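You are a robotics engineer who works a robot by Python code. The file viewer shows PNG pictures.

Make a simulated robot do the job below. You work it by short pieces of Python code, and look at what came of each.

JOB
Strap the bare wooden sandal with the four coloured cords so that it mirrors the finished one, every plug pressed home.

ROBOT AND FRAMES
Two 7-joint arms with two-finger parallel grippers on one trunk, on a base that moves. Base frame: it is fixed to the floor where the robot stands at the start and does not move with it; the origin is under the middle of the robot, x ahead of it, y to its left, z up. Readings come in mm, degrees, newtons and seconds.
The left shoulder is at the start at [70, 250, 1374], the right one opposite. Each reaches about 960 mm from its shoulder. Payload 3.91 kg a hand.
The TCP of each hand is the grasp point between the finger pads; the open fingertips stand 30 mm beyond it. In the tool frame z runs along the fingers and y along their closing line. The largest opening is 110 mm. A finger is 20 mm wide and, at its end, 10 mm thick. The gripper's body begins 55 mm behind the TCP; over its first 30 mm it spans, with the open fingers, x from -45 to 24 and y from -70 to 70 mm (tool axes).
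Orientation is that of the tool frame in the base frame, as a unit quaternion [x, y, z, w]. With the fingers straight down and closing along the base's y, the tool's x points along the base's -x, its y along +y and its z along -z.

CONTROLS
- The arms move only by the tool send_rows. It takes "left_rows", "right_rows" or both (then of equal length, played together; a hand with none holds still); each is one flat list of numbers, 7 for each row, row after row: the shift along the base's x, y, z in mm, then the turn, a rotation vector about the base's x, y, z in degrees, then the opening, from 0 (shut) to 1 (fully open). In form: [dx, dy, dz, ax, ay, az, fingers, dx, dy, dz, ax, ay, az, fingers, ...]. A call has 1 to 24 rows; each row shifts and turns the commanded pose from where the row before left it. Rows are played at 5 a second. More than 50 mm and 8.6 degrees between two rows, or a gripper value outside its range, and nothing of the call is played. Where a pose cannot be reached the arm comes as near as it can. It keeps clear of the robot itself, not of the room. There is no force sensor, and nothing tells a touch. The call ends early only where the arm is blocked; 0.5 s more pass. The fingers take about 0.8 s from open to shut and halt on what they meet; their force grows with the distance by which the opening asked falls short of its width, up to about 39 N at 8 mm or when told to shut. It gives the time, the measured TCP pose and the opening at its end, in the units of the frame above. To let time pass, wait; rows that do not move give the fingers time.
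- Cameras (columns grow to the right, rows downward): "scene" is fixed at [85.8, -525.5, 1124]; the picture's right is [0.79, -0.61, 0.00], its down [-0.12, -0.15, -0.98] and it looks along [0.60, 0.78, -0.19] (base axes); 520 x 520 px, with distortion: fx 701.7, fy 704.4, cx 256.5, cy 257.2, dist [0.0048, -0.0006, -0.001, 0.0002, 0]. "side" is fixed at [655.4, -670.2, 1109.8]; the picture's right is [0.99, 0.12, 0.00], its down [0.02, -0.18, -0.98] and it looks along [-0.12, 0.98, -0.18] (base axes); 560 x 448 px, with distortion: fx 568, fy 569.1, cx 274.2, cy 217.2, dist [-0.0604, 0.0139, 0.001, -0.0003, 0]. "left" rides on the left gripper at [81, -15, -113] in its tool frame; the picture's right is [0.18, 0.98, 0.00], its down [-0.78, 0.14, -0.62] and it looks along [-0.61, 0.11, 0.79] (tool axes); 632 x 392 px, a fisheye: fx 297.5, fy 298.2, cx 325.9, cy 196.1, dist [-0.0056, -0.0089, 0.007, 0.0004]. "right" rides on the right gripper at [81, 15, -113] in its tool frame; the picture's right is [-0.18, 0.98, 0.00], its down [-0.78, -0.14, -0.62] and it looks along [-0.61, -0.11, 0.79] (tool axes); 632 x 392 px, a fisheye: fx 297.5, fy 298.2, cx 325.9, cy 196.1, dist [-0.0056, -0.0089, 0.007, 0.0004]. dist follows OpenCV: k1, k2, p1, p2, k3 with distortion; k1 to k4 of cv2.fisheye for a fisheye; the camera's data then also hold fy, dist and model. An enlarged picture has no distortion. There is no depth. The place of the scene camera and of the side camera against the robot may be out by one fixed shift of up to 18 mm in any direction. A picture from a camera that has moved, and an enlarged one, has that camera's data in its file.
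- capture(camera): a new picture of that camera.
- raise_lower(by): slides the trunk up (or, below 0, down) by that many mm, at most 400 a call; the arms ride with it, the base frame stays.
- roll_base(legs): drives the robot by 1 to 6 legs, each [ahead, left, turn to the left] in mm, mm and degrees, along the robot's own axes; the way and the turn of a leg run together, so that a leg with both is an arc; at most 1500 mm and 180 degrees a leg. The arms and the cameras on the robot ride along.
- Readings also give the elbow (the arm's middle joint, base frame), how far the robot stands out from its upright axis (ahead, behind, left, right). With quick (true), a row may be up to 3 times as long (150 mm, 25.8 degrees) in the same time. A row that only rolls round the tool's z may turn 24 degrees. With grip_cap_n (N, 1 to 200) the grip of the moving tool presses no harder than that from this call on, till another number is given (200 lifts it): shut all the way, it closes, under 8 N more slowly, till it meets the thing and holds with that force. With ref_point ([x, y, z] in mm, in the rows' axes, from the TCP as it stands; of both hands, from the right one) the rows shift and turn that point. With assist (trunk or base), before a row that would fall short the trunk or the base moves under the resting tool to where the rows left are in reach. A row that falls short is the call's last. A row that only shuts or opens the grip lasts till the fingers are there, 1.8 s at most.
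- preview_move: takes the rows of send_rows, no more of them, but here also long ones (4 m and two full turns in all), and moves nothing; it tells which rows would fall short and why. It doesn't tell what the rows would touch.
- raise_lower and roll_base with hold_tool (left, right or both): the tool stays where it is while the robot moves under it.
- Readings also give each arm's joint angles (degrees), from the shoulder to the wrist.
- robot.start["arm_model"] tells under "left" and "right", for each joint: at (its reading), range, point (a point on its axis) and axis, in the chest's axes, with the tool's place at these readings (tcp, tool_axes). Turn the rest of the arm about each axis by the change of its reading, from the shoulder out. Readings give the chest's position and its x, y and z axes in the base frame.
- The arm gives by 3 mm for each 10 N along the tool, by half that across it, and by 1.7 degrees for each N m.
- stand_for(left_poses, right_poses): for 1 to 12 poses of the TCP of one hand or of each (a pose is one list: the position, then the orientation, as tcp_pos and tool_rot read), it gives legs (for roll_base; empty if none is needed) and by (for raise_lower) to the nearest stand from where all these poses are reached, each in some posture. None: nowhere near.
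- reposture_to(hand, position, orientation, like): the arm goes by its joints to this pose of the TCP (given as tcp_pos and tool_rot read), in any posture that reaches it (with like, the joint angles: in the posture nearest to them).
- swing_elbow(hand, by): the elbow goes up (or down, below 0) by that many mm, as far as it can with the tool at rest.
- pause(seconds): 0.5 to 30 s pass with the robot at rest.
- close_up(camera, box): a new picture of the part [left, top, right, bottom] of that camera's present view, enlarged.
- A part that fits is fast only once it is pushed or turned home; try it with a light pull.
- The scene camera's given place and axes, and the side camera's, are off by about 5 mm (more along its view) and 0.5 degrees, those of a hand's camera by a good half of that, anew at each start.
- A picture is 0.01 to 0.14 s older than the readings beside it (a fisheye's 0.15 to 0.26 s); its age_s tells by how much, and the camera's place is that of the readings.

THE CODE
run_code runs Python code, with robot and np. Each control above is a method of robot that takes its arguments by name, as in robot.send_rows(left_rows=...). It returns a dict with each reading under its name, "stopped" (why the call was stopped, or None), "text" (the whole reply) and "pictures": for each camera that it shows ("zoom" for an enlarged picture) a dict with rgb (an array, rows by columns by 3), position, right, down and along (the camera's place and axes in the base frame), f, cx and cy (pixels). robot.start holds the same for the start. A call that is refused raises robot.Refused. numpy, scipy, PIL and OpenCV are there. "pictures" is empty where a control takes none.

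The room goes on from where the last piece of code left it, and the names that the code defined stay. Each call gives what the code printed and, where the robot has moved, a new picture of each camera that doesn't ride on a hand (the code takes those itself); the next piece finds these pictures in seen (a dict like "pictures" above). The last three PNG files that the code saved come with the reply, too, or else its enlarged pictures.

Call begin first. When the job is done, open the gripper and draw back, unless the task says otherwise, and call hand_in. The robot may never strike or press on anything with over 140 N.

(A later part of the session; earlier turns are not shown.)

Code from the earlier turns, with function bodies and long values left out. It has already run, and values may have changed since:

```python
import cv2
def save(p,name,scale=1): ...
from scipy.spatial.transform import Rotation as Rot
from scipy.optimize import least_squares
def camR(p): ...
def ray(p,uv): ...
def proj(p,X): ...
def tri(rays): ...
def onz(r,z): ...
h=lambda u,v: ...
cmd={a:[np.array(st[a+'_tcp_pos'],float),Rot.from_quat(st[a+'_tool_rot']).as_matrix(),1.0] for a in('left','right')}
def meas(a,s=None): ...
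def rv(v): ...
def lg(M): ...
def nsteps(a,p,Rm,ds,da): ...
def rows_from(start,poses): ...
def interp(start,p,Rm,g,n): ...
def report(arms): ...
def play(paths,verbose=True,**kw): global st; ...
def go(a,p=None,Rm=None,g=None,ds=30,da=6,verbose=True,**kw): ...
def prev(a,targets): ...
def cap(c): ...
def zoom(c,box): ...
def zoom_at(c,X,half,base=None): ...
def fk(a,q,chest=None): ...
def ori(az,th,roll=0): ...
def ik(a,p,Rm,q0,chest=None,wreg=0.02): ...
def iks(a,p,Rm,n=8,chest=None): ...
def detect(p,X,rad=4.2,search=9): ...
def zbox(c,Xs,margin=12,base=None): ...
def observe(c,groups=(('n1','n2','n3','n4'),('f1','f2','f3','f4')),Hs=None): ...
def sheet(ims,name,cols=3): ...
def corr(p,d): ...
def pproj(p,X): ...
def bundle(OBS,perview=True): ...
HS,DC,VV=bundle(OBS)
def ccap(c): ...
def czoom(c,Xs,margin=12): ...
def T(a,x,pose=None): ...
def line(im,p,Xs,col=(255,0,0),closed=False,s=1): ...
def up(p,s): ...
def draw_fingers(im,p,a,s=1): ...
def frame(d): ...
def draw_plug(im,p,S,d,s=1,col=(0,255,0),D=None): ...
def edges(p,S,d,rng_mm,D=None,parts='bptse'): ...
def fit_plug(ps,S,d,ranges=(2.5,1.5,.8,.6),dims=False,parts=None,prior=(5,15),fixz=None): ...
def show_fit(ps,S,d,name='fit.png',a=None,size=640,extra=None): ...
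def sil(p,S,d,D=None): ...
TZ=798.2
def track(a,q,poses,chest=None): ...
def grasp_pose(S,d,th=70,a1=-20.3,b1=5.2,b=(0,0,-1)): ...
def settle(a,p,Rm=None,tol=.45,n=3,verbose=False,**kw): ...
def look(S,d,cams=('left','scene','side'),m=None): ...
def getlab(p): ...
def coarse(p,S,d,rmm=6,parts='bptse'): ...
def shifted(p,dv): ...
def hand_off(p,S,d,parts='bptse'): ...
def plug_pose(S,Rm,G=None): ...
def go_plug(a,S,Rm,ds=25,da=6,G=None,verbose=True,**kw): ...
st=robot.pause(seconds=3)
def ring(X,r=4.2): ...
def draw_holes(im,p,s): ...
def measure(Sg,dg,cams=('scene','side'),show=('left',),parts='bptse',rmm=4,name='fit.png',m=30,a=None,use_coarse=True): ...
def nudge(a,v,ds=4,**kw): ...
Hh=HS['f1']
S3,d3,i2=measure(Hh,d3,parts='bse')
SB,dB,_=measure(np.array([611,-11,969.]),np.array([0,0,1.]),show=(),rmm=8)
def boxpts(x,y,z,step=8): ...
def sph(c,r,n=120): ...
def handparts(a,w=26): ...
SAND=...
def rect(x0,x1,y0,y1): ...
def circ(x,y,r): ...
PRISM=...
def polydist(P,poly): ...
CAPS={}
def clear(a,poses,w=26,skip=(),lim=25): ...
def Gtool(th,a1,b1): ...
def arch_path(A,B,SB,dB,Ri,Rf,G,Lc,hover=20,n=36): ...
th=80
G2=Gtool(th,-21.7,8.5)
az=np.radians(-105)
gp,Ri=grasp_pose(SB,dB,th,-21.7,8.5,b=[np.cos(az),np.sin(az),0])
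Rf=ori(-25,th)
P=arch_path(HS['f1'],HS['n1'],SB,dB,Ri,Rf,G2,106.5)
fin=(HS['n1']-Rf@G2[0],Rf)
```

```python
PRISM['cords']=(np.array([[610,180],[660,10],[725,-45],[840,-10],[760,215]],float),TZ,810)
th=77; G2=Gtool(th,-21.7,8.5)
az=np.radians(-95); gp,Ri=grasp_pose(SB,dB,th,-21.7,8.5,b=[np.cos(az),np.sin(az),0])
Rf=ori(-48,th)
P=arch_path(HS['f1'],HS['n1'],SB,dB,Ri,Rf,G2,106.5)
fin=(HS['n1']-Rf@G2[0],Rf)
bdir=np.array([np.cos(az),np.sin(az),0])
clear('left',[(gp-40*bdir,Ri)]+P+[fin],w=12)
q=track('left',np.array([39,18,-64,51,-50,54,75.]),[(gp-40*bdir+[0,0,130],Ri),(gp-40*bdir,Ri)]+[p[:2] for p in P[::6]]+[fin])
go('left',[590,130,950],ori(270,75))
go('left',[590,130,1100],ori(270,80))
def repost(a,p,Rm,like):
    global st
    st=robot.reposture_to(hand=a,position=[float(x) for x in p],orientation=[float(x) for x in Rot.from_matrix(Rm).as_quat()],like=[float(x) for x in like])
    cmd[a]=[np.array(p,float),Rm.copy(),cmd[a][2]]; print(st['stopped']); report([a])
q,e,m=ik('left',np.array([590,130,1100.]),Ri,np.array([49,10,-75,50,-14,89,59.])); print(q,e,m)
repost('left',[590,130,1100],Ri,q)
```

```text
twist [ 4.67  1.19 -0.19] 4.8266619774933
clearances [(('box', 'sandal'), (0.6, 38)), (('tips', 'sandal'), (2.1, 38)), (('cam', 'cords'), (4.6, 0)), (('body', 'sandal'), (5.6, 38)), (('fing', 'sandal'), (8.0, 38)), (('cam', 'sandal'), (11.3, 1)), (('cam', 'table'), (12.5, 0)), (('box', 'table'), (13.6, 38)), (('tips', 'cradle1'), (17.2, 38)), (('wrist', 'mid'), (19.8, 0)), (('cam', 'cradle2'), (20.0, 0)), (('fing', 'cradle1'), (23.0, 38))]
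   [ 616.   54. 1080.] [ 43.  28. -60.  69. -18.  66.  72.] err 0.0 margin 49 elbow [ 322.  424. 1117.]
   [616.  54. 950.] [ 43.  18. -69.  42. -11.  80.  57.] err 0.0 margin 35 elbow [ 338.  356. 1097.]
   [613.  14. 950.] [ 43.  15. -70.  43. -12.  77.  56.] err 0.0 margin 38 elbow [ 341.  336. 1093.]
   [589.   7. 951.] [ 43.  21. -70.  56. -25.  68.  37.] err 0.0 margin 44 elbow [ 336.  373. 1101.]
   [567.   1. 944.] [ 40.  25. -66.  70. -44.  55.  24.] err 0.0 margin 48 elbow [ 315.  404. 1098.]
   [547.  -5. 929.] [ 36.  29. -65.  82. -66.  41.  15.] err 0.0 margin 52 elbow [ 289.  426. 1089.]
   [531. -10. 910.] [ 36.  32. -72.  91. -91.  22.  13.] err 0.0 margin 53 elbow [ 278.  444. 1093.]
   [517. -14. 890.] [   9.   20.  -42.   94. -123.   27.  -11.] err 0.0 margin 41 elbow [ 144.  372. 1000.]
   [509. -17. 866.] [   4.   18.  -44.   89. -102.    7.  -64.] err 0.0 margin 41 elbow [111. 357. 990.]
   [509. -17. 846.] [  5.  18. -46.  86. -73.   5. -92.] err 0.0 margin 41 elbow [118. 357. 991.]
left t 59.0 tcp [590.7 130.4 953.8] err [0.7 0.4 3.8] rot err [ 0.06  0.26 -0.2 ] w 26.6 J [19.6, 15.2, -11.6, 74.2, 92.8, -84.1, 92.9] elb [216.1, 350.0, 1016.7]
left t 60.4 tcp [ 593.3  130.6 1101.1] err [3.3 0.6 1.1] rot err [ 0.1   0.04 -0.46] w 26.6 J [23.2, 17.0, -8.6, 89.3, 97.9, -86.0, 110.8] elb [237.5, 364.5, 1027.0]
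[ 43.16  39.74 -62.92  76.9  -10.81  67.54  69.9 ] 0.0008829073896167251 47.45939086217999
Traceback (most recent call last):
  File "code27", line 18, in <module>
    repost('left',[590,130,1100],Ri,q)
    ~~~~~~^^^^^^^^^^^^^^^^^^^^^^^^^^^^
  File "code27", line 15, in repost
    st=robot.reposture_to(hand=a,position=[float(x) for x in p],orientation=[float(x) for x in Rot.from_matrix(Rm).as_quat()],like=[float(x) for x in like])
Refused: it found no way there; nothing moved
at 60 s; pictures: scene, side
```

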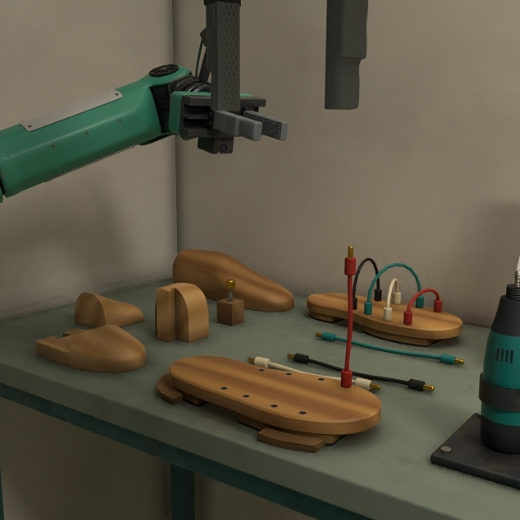

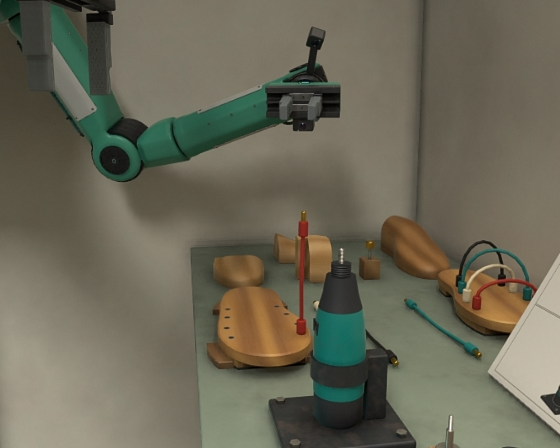

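```python
def joints(a): return np.array(st[a+'_joint angles'],float)
def jpath(a,q1,n):
    q0=joints(a); return [fk(a,q0+(np.array(q1)-q0)*(i+1)/n)[:2] for i in range(n)]
go('left',[540,160,1100],ori(300,88))
q0=joints('left'); q1=q0.copy(); q1[5]=-14
p1,R1,_=fk('left',q1); print(p1,R1)
go('left',p1,R1)
q2=joints('left'); q2[4]=-5; q2[5]=16; q2[6]=70
p2,R2,_=fk('left',q2); print(p2,R2)
clear('left',jpath('left',q2,10))
repost('left',p2,R2,q2)
```

```text
left t 62.7 tcp [ 539.9  159.8 1102.6] err [-0.1 -0.2  2.6] rot err [-0.15 -0.04 -0.02] w 26.6 J [0.5, 12.3, 2.4, 112.5, 87.3, -61.0, 117.6] elb [94.0, 335.8, 979.8]
[ 612.98  270.79 1170.97] [[-0.27 -0.32  0.91]
 [ 0.2  -0.94 -0.28]
 [ 0.94  0.11  0.32]]
left t 64.7 tcp [ 613.8  270.  1173.5] err [ 0.82 -0.79  2.53] rot err [ 0.18  0.04 -0.33] w 26.6 J [2.7, -4.4, 15.3, 113.8, 80.2, -32.9, 113.9] elb [107.8, 224.3, 976.6]
[ 571.48  368.02 1240.46] [[ 0.49  0.49  0.72]
 [-0.83  0.51  0.23]
 [-0.25 -0.71  0.66]]
clearances []
None
left t 67.9 tcp [ 571.7  367.7 1240.1] err [ 0.22 -0.32 -0.36] rot err [-0.19  0.12 -0.03] w 26.6 J [2.1, -4.4, 15.1, 114.6, -4.1, 15.8, 69.2] elb [103.6, 222.0, 976.2]
at 68 s; pictures: scene, side
```

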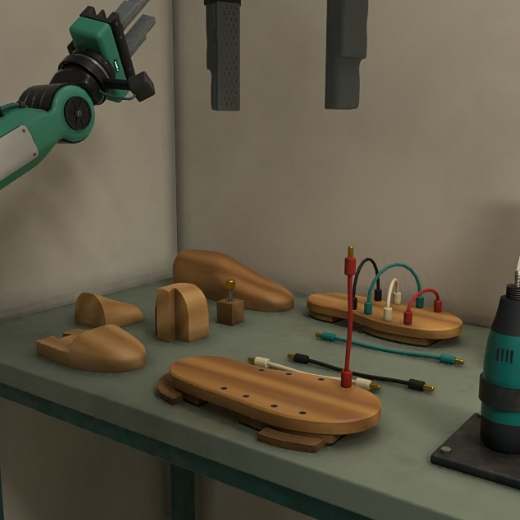

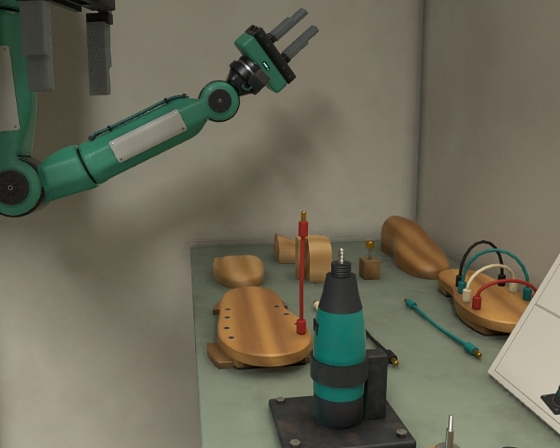

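```python
def lift(by):
    global st
    c0=st['chest position'][2]; st=robot.raise_lower(by=by); dz=st['chest position'][2]-c0
    for a in cmd: cmd[a][0]=cmd[a][0]+[0,0,dz]
    print('trunk',dz,st['stopped']); report(['left','right'])
lift(120)
up120=np.array([0,0,120.])
pre=gp-40*bdir+up120
q,e,m=ik('left',pre+[0,0,60],Ri,np.array([43,28,-60,69,-18,66,72.])); print(q,e,m)
try: repost('left',pre+[0,0,60],Ri,q)
except robot.Refused as ex:
    print(ex); go('left',pre+[0,0,60],Ri)
go('left',pre,Ri); go('left',gp+up120,Ri)
PD=[(p+up120,Rm,cmd['left'][2]) for p,Rm,g in P[1:]]
for i in range(0,36,6): play({'left':PD[i:i+6]})
go('left',fin[0]+up120,Rf,ds=8)
```

```text
trunk 120.0 None
left t 69.9 tcp [ 572.7  368.5 1359.5] err [ 1.22  0.48 -0.96] rot err [-0.19  0.12 -0.03] w 26.6 J [2.3, -4.7, 15.3, 114.7, -5.4, 15.7, 70.4] elb [102.9, 225.5, 1093.4]
right t 69.9 tcp [ 399.7 -145.7 1264. ] err [ 0.8 -0.9 -1.3] rot err [0. 0. 0.] w 110.2 J [73.2, 43.6, -78.8, 133.2, -99.2, 97.9, -92.2] elb [364.1, -512.3, 1407.9]
[ 43.53  24.4  -66.97  57.01 -12.43  72.06  62.47] 0.0015160437024907562 42.93784777070198
None
left t 72.9 tcp [ 616.8   54.6 1129.5] err [ 0.52  0.97 -0.77] rot err [ 0.21 -0.04  0.04] w 26.6 J [43.6, 25.4, -67.9, 58.9, -11.7, 70.8, 62.0] elb [330.4, 406.8, 1233.5]
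left t 73.8 tcp [ 614.8   54.  1069.3] err [-1.48  0.37 -0.97] rot err [ 0.09 -0.02  0.15] w 26.6 J [42.1, 19.3, -68.2, 45.1, -12.6, 78.7, 57.0] elb [333.0, 368.1, 1212.4]
left t 74.6 tcp [ 614.2   14.3 1069.7] err [ 1.41  0.52 -0.57] rot err [ 0.25 -0.09  0.1 ] w 26.6 J [42.1, 16.1, -68.5, 45.0, -13.2, 75.6, 56.8] elb [335.1, 343.3, 1211.6]
left t 76.8 tcp [ 588.7    7.6 1070.7] err [-0.78  0.49 -0.29] rot err [-0.13  0.25 -0.03] w 26.6 J [42.7, 21.6, -69.8, 57.8, -25.4, 66.4, 37.7] elb [332.4, 380.0, 1221.5]
left t 78.5 tcp [ 566.8    0.6 1064.5] err [0.22 0.1  0.63] rot err [-0.11  0.23  0.1 ] w 26.6 J [42.8, 26.8, -71.5, 71.0, -39.3, 52.5, 22.3] elb [322.7, 410.9, 1228.8]
left t 80.1 tcp [ 548.    -4.9 1049.6] err [1.07 0.29 0.36] rot err [ 0.1  -0.18 -0.02] w 26.6 J [42.4, 31.2, -75.3, 83.5, -56.2, 34.6, 10.9] elb [309.5, 442.2, 1237.3]
left t 82.0 tcp [ 532.    -8.9 1030. ] err [ 0.54  0.82 -0.05] rot err [ 0.17 -0.03 -0.01] w 26.6 J [46.7, 34.0, -88.3, 92.1, -81.9, 11.4, 12.9] elb [319.0, 455.7, 1258.3]
left t 83.7 tcp [ 517.5  -14.4 1012. ] err [ 0.5 -0.4  2.2] rot err [-0.25  0.12 -0.17] w 26.6 J [24.1, 30.1, -66.3, 95.1, -143.1, 12.9, 27.3] elb [221.2, 435.7, 1170.5]
left t 85.3 tcp [508.  -17.1 986.4] err [-0.6  -0.54  0.65] rot err [-0.06 -0.08 -0.13] w 26.6 J [8.3, 21.8, -51.7, 89.9, -152.1, 1.1, -7.6] elb [139.1, 383.9, 1122.5]
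left t 86.1 tcp [508.4 -17.5 966.2] err [-0.2  -0.94  0.45] rot err [-0.21 -0.01 -0.12] w 26.6 J [9.2, 21.4, -53.6, 86.3, -151.5, -2.1, -7.8] elb [143.6, 381.8, 1124.3]
at 86 s; pictures: scene, side
```

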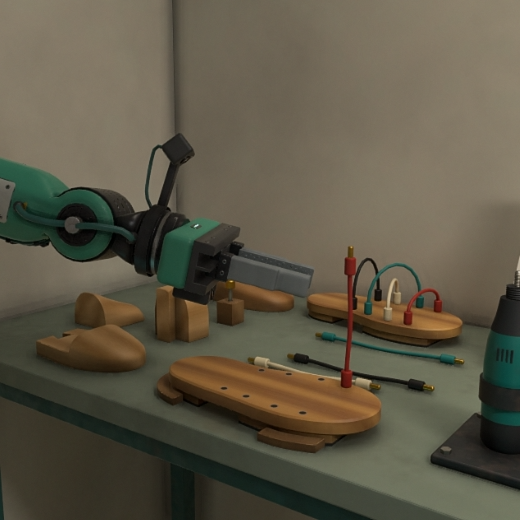

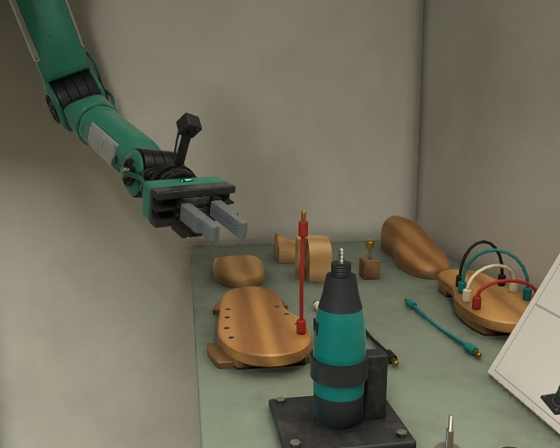

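```python
go('left',PD[-1][0],Rf)
play({'left':PD[::-1][1:]+[(gp+up120,Ri,cmd['left'][2])]})
go('left',gp-28*bdir+up120,Ri,g=0.3)
lift(-90)
```

```text
left t 86.8 tcp [506.9 -18.  984.3] err [-1.7  -1.44 -1.45] rot err [-0.21 -0.01 -0.12] w 26.6 J [8.3, 21.7, -51.8, 89.7, -151.3, 1.1, -8.4] elb [137.0, 385.5, 1119.2]
left t 94.8 tcp [ 613.8   14.5 1069.9] err [ 1.01  0.72 -0.37] rot err [ 0.03  0.02 -0.03] w 26.6 J [33.6, 10.0, -40.3, 44.6, -41.1, 81.1, 66.7] elb [301.6, 306.3, 1172.0]
left t 96.0 tcp [ 617.9   43.4 1068.8] err [ 2.67  1.72 -1.47] rot err [ 0.03  0.02 -0.03] w 32.7 J [34.1, 11.8, -39.8, 43.4, -40.3, 83.7, 66.5] elb [307.4, 319.9, 1176.5]
trunk -89.69999999999982 None
left t 97.6 tcp [616.5  43.6 979.2] err [ 1.27  1.92 -1.37] rot err [ 0.03  0.02 -0.03] w 32.7 J [33.8, 11.5, -38.6, 43.6, -41.5, 83.9, 67.0] elb [302.8, 317.2, 1082.7]
right t 97.6 tcp [ 397.5 -145.3 1175.3] err [-1.4 -0.5 -0.3] rot err [0. 0. 0.] w 110.2 J [73.2, 43.5, -78.7, 133.5, -99.3, 98.0, -91.8] elb [360.8, -511.3, 1321.9]
at 98 s; pictures: scene, side
```

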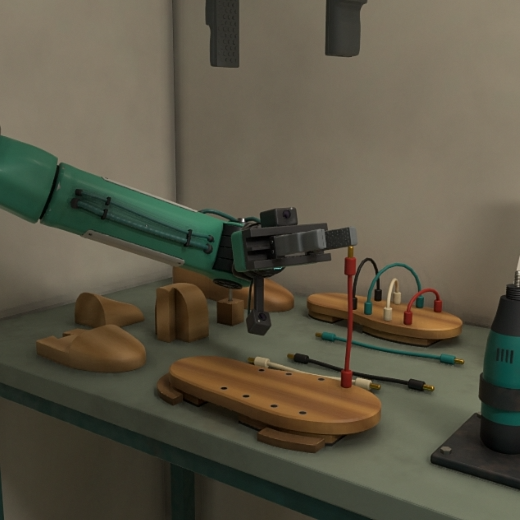

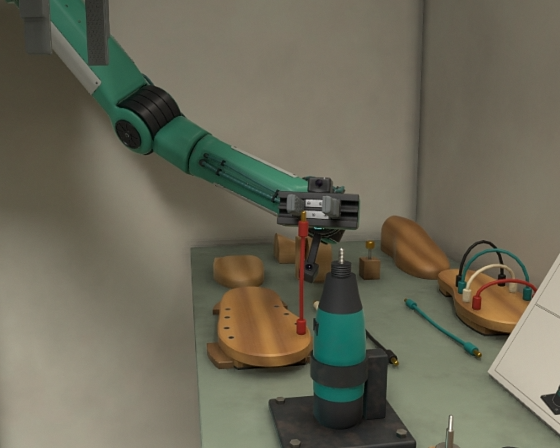

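```python
SB,dB,_=measure(SB,dB,show=(),rmm=8,name=None)
gp,Ri=grasp_pose(SB,dB,th,-21.7,8.5,b=bdir)
go('left',gp+[0,0,30.3],Ri,ds=10)
lift(-20)
ims=[]
for c in('scene','side'):
    X=T('left',[90,-17,-126]); p=czoom(c,X+[0,0,-15],45); s=640/p['rgb'].shape[1]; im=up(p,s)
    line(im,p,ring(np.r_[X[:2],TZ],22),(255,255,0),True,s); line(im,p,ring(X-[0,0,22],6),(255,0,0),True,s); ims.append(im)
ps=look(SB,dB,m=32); o,S3,d3=hand_off(ps[0],SB,dB); print('true - wanted',meas('left')[0]+o-gp)
sheet(show_fit(ps,SB,dB,None,a='left')+ims,'fit.png')
```

```text
fit S [611.08  -9.26 969.54] d [0.01 0.02 1.  ] n [48, 48] inl 91 med 0.02 
left t 98.6 tcp [613.4  13.4 977.7] err [ 0.57 -0.42 -2.92] rot err [-0.14  0.15 -0.02] w 32.7 J [33.8, 9.4, -39.3, 43.5, -42.0, 81.8, 66.6] elb [303.8, 303.7, 1083.8]
trunk -19.90000000000009 None
left t 99.5 tcp [614.1  14.8 958.1] err [ 1.27  0.98 -2.62] rot err [-0.2   0.22  0.03] w 32.7 J [33.7, 9.4, -39.1, 43.6, -42.2, 81.8, 66.7] elb [302.8, 303.8, 1062.8]
right t 99.5 tcp [ 399.1 -145.5 1156.5] err [ 0.2 -0.7  0.8] rot err [0. 0. 0.] w 110.2 J [73.1, 43.6, -78.7, 133.4, -99.4, 97.9, -92.0] elb [360.8, -510.3, 1298.0]
fit S [609.88 -10.24 969.67] d [0.01 0.05 1.  ] n [48] inl 46 med 0.08 
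hand off [1.21 0.45 0.42] along view -0.7719083803718281 view [ 0.01 -0.7   0.72]
true - wanted [2.48 1.42 8.2 ]
at 100 s; pictures: scene, side, fit.png
```

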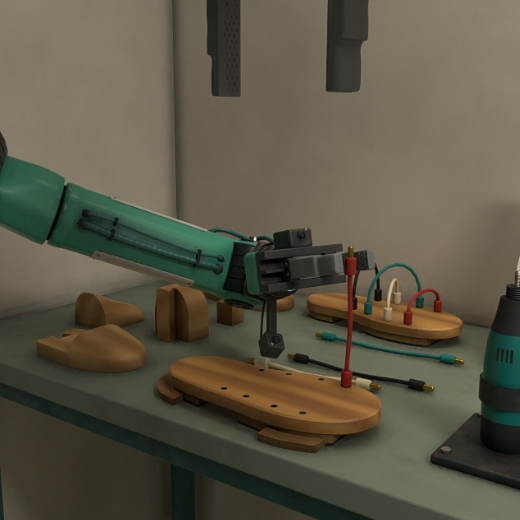

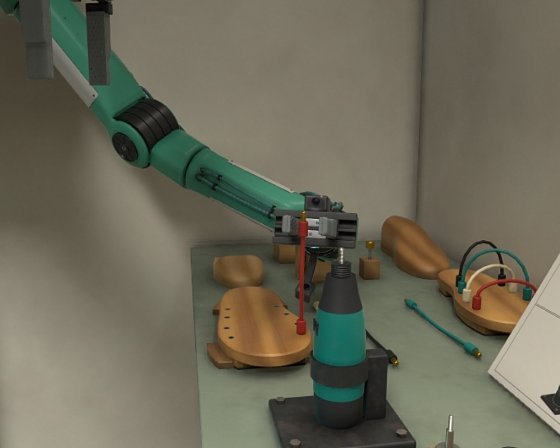

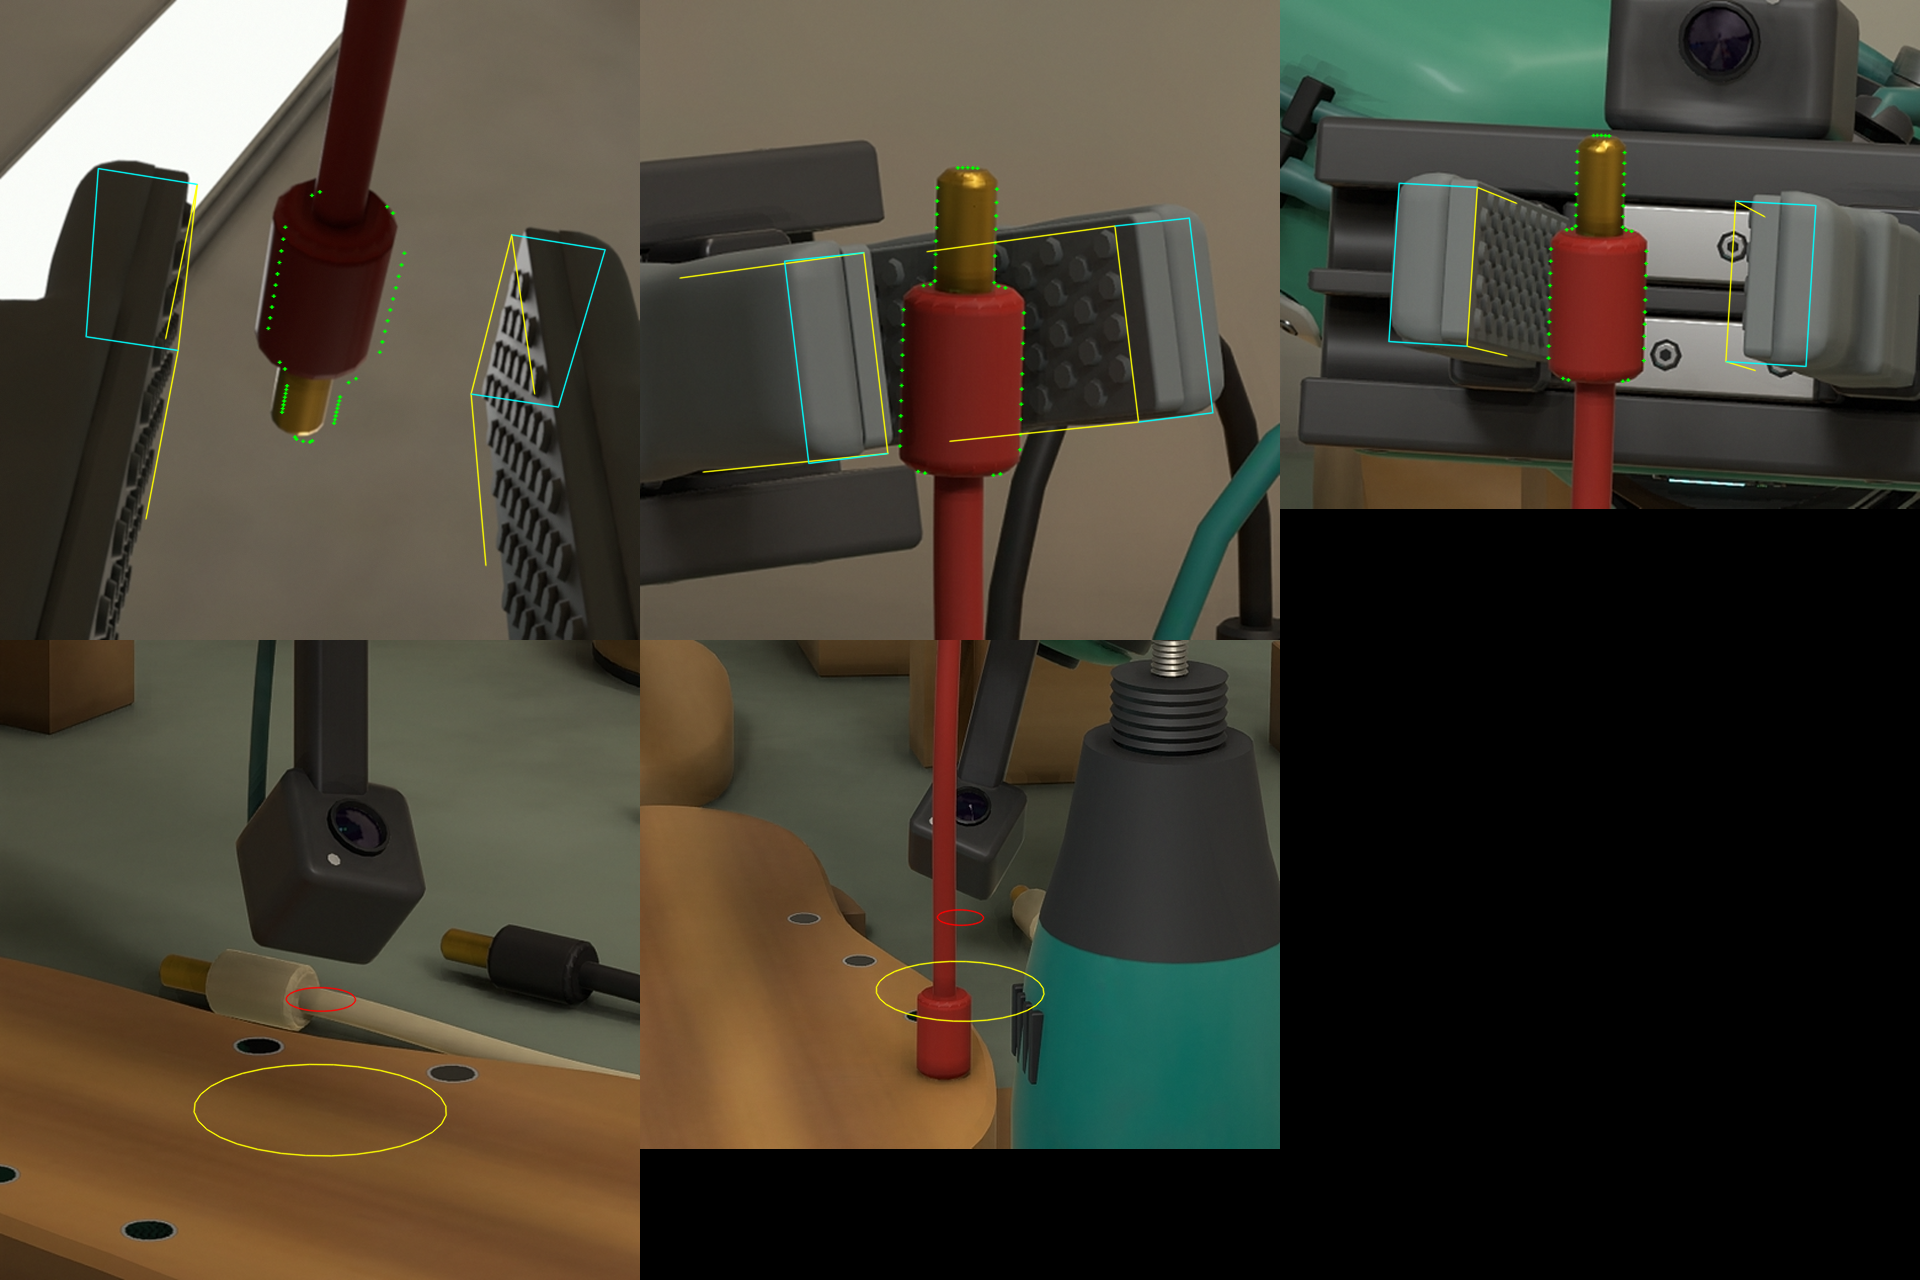

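```python
nudge('left',[-2.3,-1.2,-8.6],ds=4)
ps=look(SB,dB,m=32); o,S3,d3=hand_off(ps[0],SB,dB); print('true - wanted',meas('left')[0]+o-gp)
i1=show_fit(ps,SB,dB,None,a='left')
go('left',g=0.)
S3,d3,i2=measure(SB,dB,name=None,a='left',m=32)
sheet(i1[1:]+i1[:1]+i2,'fit.png')
```

```text
left t 100.4 tcp [613.2  12.6 949.4] err [ 2.67 -0.02 -2.72] rot err [-0.13  0.28  0.08] w 32.7 J [33.9, 8.6, -39.2, 41.5, -42.3, 82.6, 65.4] elb [308.4, 296.1, 1065.5]
fit S [610.28 -10.59 968.78] d [0.01 0.06 1.  ] n [47] inl 46 med 0.05 
hand off [0.8  1.12 0.99] along view -0.32114428952328494 view [ 0.01 -0.67  0.74]
true - wanted [ 1.17 -0.1   0.07]
left t 101.2 tcp [612.9  12.7 949.1] err [ 2.37  0.08 -3.02] rot err [0.08 0.04 0.1 ] w 10.5 J [33.9, 8.7, -39.4, 41.7, -42.4, 82.4, 65.4] elb [308.8, 295.5, 1061.9]
fit S [611.73 -10.49 969.39] d [0.07 0.06 1.  ] n [38, 49] inl 73 med 0.05
at 101 s; pictures: scene, side, fit.png
```

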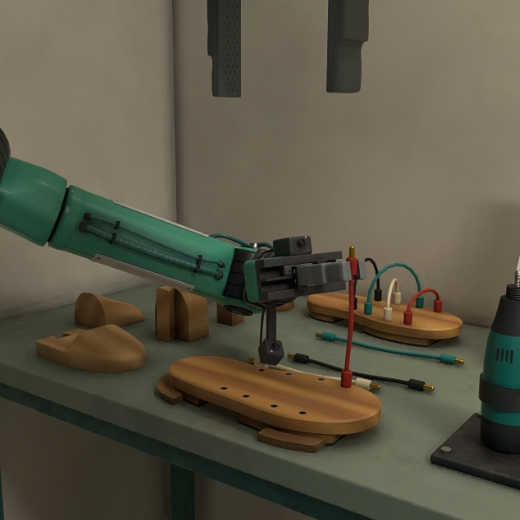

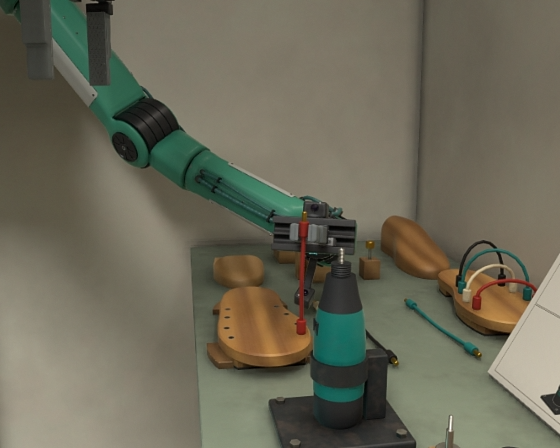

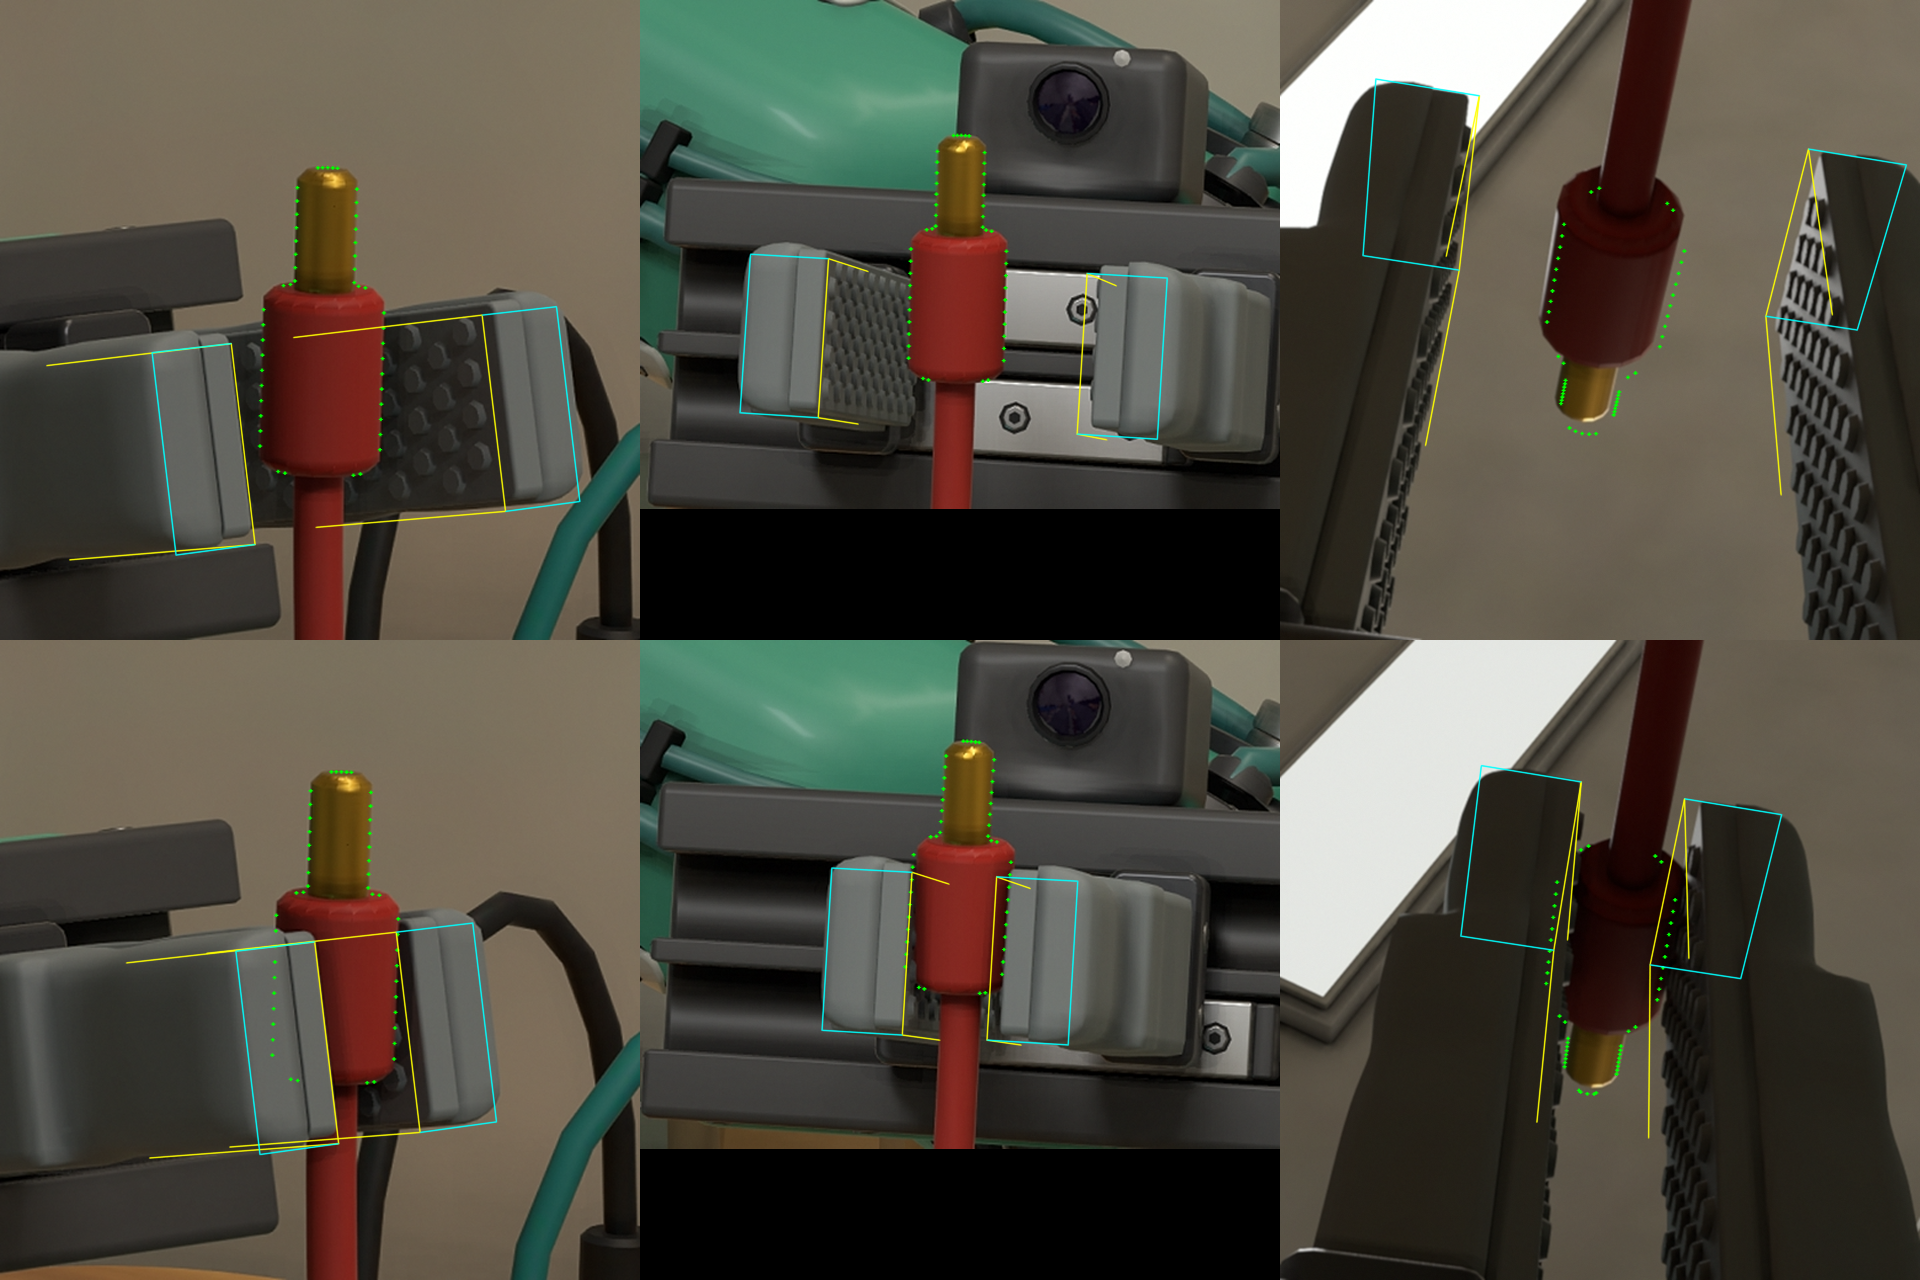

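```python
p,Rm=meas('left'); GT=(G2[0],d3@Rm); print(GT,(S3-p)@Rm)
Rf=ori(-45,th)
P=arch_path(HS['f1'],HS['n1'],SB,dB,cmd['left'][1],Rf,G2,104.5,hover=24)
off=cmd['left'][0]-P[0][0]; print(off)
P=[(p+off*(1-i/36)**2-[0,0,2*np.sin(np.pi*min(1,i/12))],Rm,0.) for i,(p,Rm,g) in enumerate(P)]
clear('left',P,w=12)
def snap(box=(200,200,420,440),box2=(190,170,400,380)):
    return [cv2.resize(robot.close_up(camera=c,box=list(b))['pictures']['zoom']['rgb'],None,fx=1.15,fy=1.15,interpolation=cv2.INTER_CUBIC) for c,b in(('scene',box),('side',box2))]
play({'left':P[1:19]}); a1=snap()
play({'left':P[19:]}); a2=snap()
sheet(a1+a2,'s.png',2)
Hh=HS['n1']; p,Rm=meas('left')
S3,d3,i2=measure(p+Rm@G2[0],Rm@G2[1],m=32); print('rel',S3-Hh,'tip',S3+12*d3-Hh)
```

```text
(array([-13.06,   0.  ,  27.1 ]), array([-0.98,  0.04,  0.17])) [-14.14   0.51  27.4 ]
twist [ 7.56  1.03 -0.99] 7.696941624302065
[-2.3 -1.2  1.8]
clearances [(('cam', 'sandal'), (9.8, 0)), (('cam', 'cords'), (10.7, 2)), (('box', 'sandal'), (11.1, 36)), (('cam', 'table'), (14.7, 0)), (('cam', 'cradle2'), (21.8, 0))]
left t 105.4 tcp [551.3  -4.1 928.2] err [ 2.3   0.88 -2.38] rot err [-0.21  0.17 -0.  ] w 10.6 J [26.7, 22.8, -48.4, 81.5, -82.4, 51.5, 20.2] elb [252.5, 392.4, 1054.5]
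left t 109.6 tcp [509.6 -15.3 867.9] err [ 1.89  2.11 -1.85] rot err [0.18 0.01 0.22] w 10.6 J [4.4, 18.1, -46.5, 88.9, -145.0, 2.2, -19.5] elb [115.0, 360.5, 1001.5]
fit S [524.88 -33.39 846.86] d [-0.02  0.01 -1.  ] n [31, 43] inl 68 med 0.03 
rel [ 0.57  0.61 19.92] tip [0.34 0.7  7.92]
at 110 s; pictures: scene, side, s.png, fit.png
```

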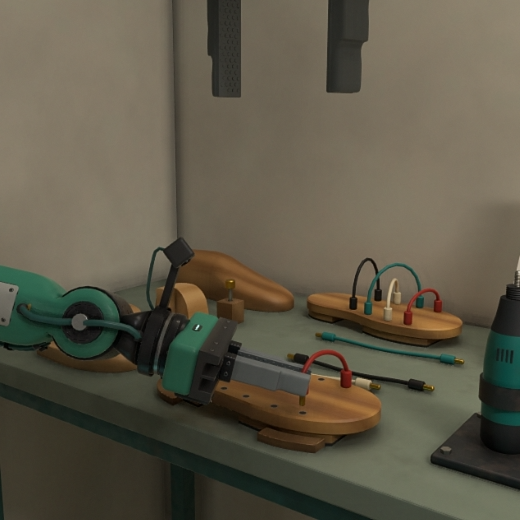

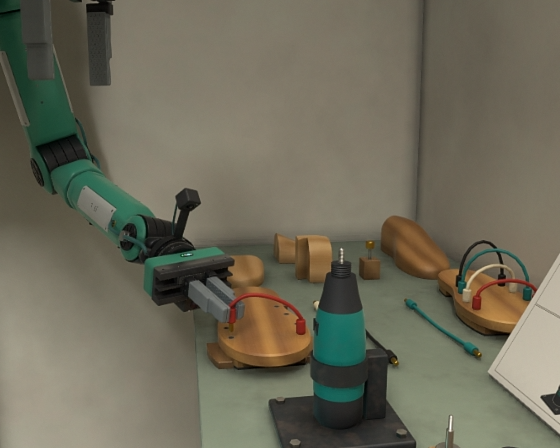

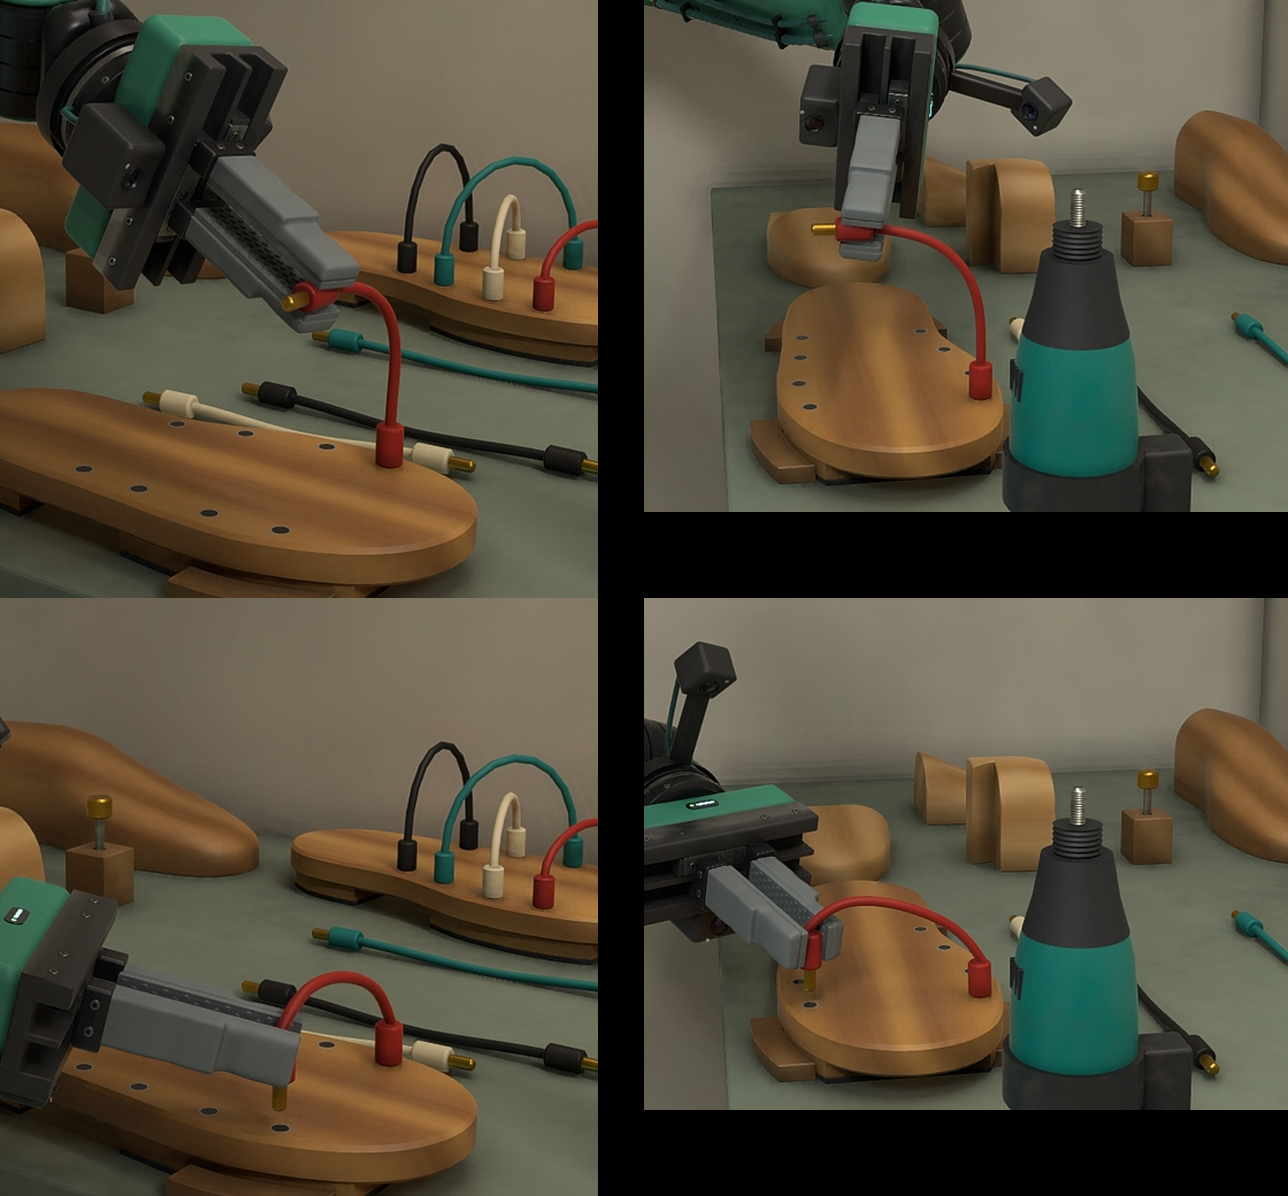

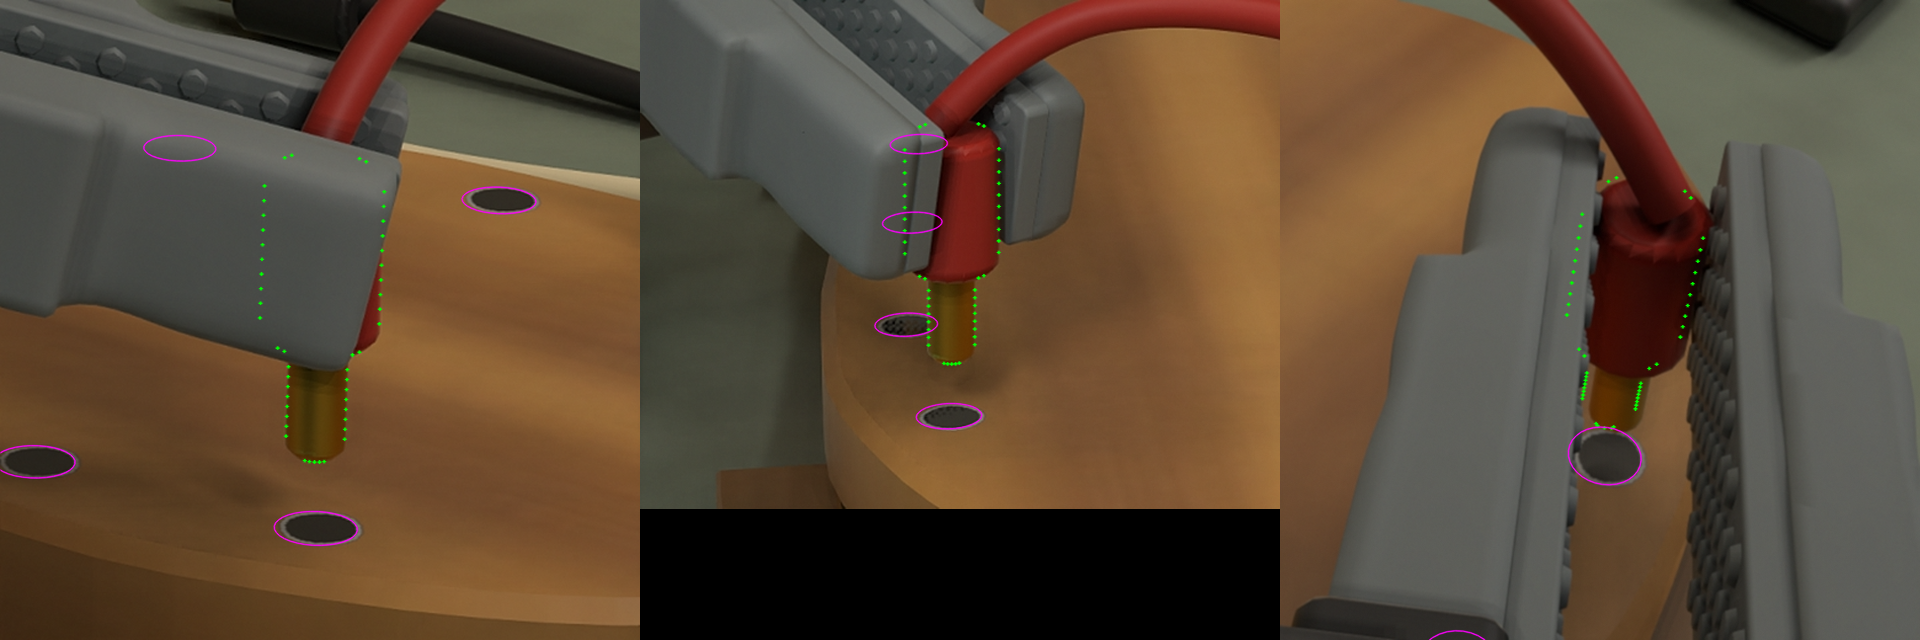

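```python
HREF={n:HS[n].copy() for n in HS}; FILLED={'f1'}
def refresh(cams=('scene','side')):
    obs=[]
    for c in cams:
        for g in(('n1','n2','n3','n4'),('f1','f2','f3','f4')):
            p=czoom(c,[HS[n] for n in g],16)
            for n in g:
                if n in FILLED: continue
                d=detect(p,HS[n],search=4)
                if d is not None and 4.0<d[2]<4.7 and d[0]*((HS[n]-p['position'])@p['along'])/p['f']<2: obs.append((p,n,d[1]))
    C=np.mean(list(HREF.values()),0)
    def place(x): return {n:C+rv([0,0,x[2]])@(HREF[n]-C)+[x[0],x[1],0] for n in HREF}
    def f(x):
        Hs=place(x); r=[]
        for p,n,uv in obs:
            u,dep=pproj(p,Hs[n]); r+=list((u-uv)*dep/p['f'])
        return np.r_[r,x*.01]
    if len({p['cam'] for p,_,_ in obs})<2 or len(obs)<4: print('too few holes seen',len(obs)); return
    r=least_squares(f,np.zeros(3),loss='cauchy',f_scale=.1); HS.update(place(r.x))
    print('sandal shift',r.x,'n',[(p['cam'][:2],n) for p,n,_ in obs],'rms',np.sqrt(np.mean(r.fun**2)).round(2))
def align(a,hole,S3,d3,cams=('scene','side'),tol=.4,n=4,parts='bptse',G=None):
    Hh=HS[hole]; ims=None
    for i in range(n):
        w=np.degrees(np.cross(d3,[0,0,-1.])); tip=S3+12*d3; e=Hh+[0,0,2.3]-tip
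        if i and np.linalg.norm(e[:2])<tol and abs(e[2])<1.5: break
        if i: e[2]*=abs(e[2])>1
        Q=rv(w if np.linalg.norm(w)>1.2 else 0*w); p=cmd[a][0]
        go(a,tip+e+Q@(p-tip),Q@cmd[a][1],ds=4,da=2,verbose=False)
        dn=Q@d3; S3,d3,ims=measure(tip+e-12*dn,dn,cams=cams,name=None,parts=parts,show=(a,)); print('  tip rel',S3+12*d3-Hh)
    return S3,d3,ims
def press(a,hole,S3,d3,steps,cams=('scene','side'),parts='bse',show=()):
    Hh=HS[hole]; ims=[]
    for dz in steps:
        nudge(a,[0,0,-dz],ds=2,verbose=False); z0=S3[2]
        S3,d3,i2=measure(np.r_[S3[:2],max(Hh[2],S3[2]-dz*.8)],d3,cams=cams,name=None,parts=parts,show=show)
        print('  pushed',dz,'went',round(z0-S3[2],2),'rel',S3-Hh,'lag',(meas(a)[0]-cmd[a][0]),'w',st[a+'_gripper_width']); ims=i2
    return S3,d3,ims
refresh()
S3,d3,i1=align('left','n1',S3,d3)
S3,d3,i2=press('left','n1',S3,d3,[5],show=('left',))
sheet(i1+i2,'fit.png')
```

```text
sandal shift [ 0.33 -0.3   0.04] n [('sc', 'n1'), ('sc', 'n2'), ('sc', 'n3'), ('sc', 'n4'), ('sc', 'f2'), ('si', 'n1'), ('si', 'f3'), ('si', 'f4')] rms 0.02
fit S [524.72 -36.45 841.98] d [-0.02  0.01 -1.  ] n [31, 43] inl 67 med 0.02 
  tip rel [-0.22 -2.05  3.04]
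fit S [524.43 -33.29 841.34] d [ 0.   -0.01 -1.  ] n [30, 45] inl 67 med 0.03 
  tip rel [-0.23  0.95  2.4 ]
fit S [524.27 -33.8  841.16] d [ 0. -0. -1.] n [30, 43] inl 67 med 0.03 
  tip rel [-0.37  0.49  2.23]
fit S [525.42 -34.67 841.21] d [ 0. -0. -1.] n [30, 44] inl 68 med 0.03 
  tip rel [ 0.78 -0.37  2.27]
fit S [525.26 -33.82 836.93] d [-0.01  0.07 -1.  ] n [11, 22] inl 27 med 0.06 
  pushed 5 went 4.27 rel [ 0.58  0.51 10.  ] lag [ 1.35  0.09 -3.05] w 10.6
at 116 s; pictures: scene, side, fit.png
```

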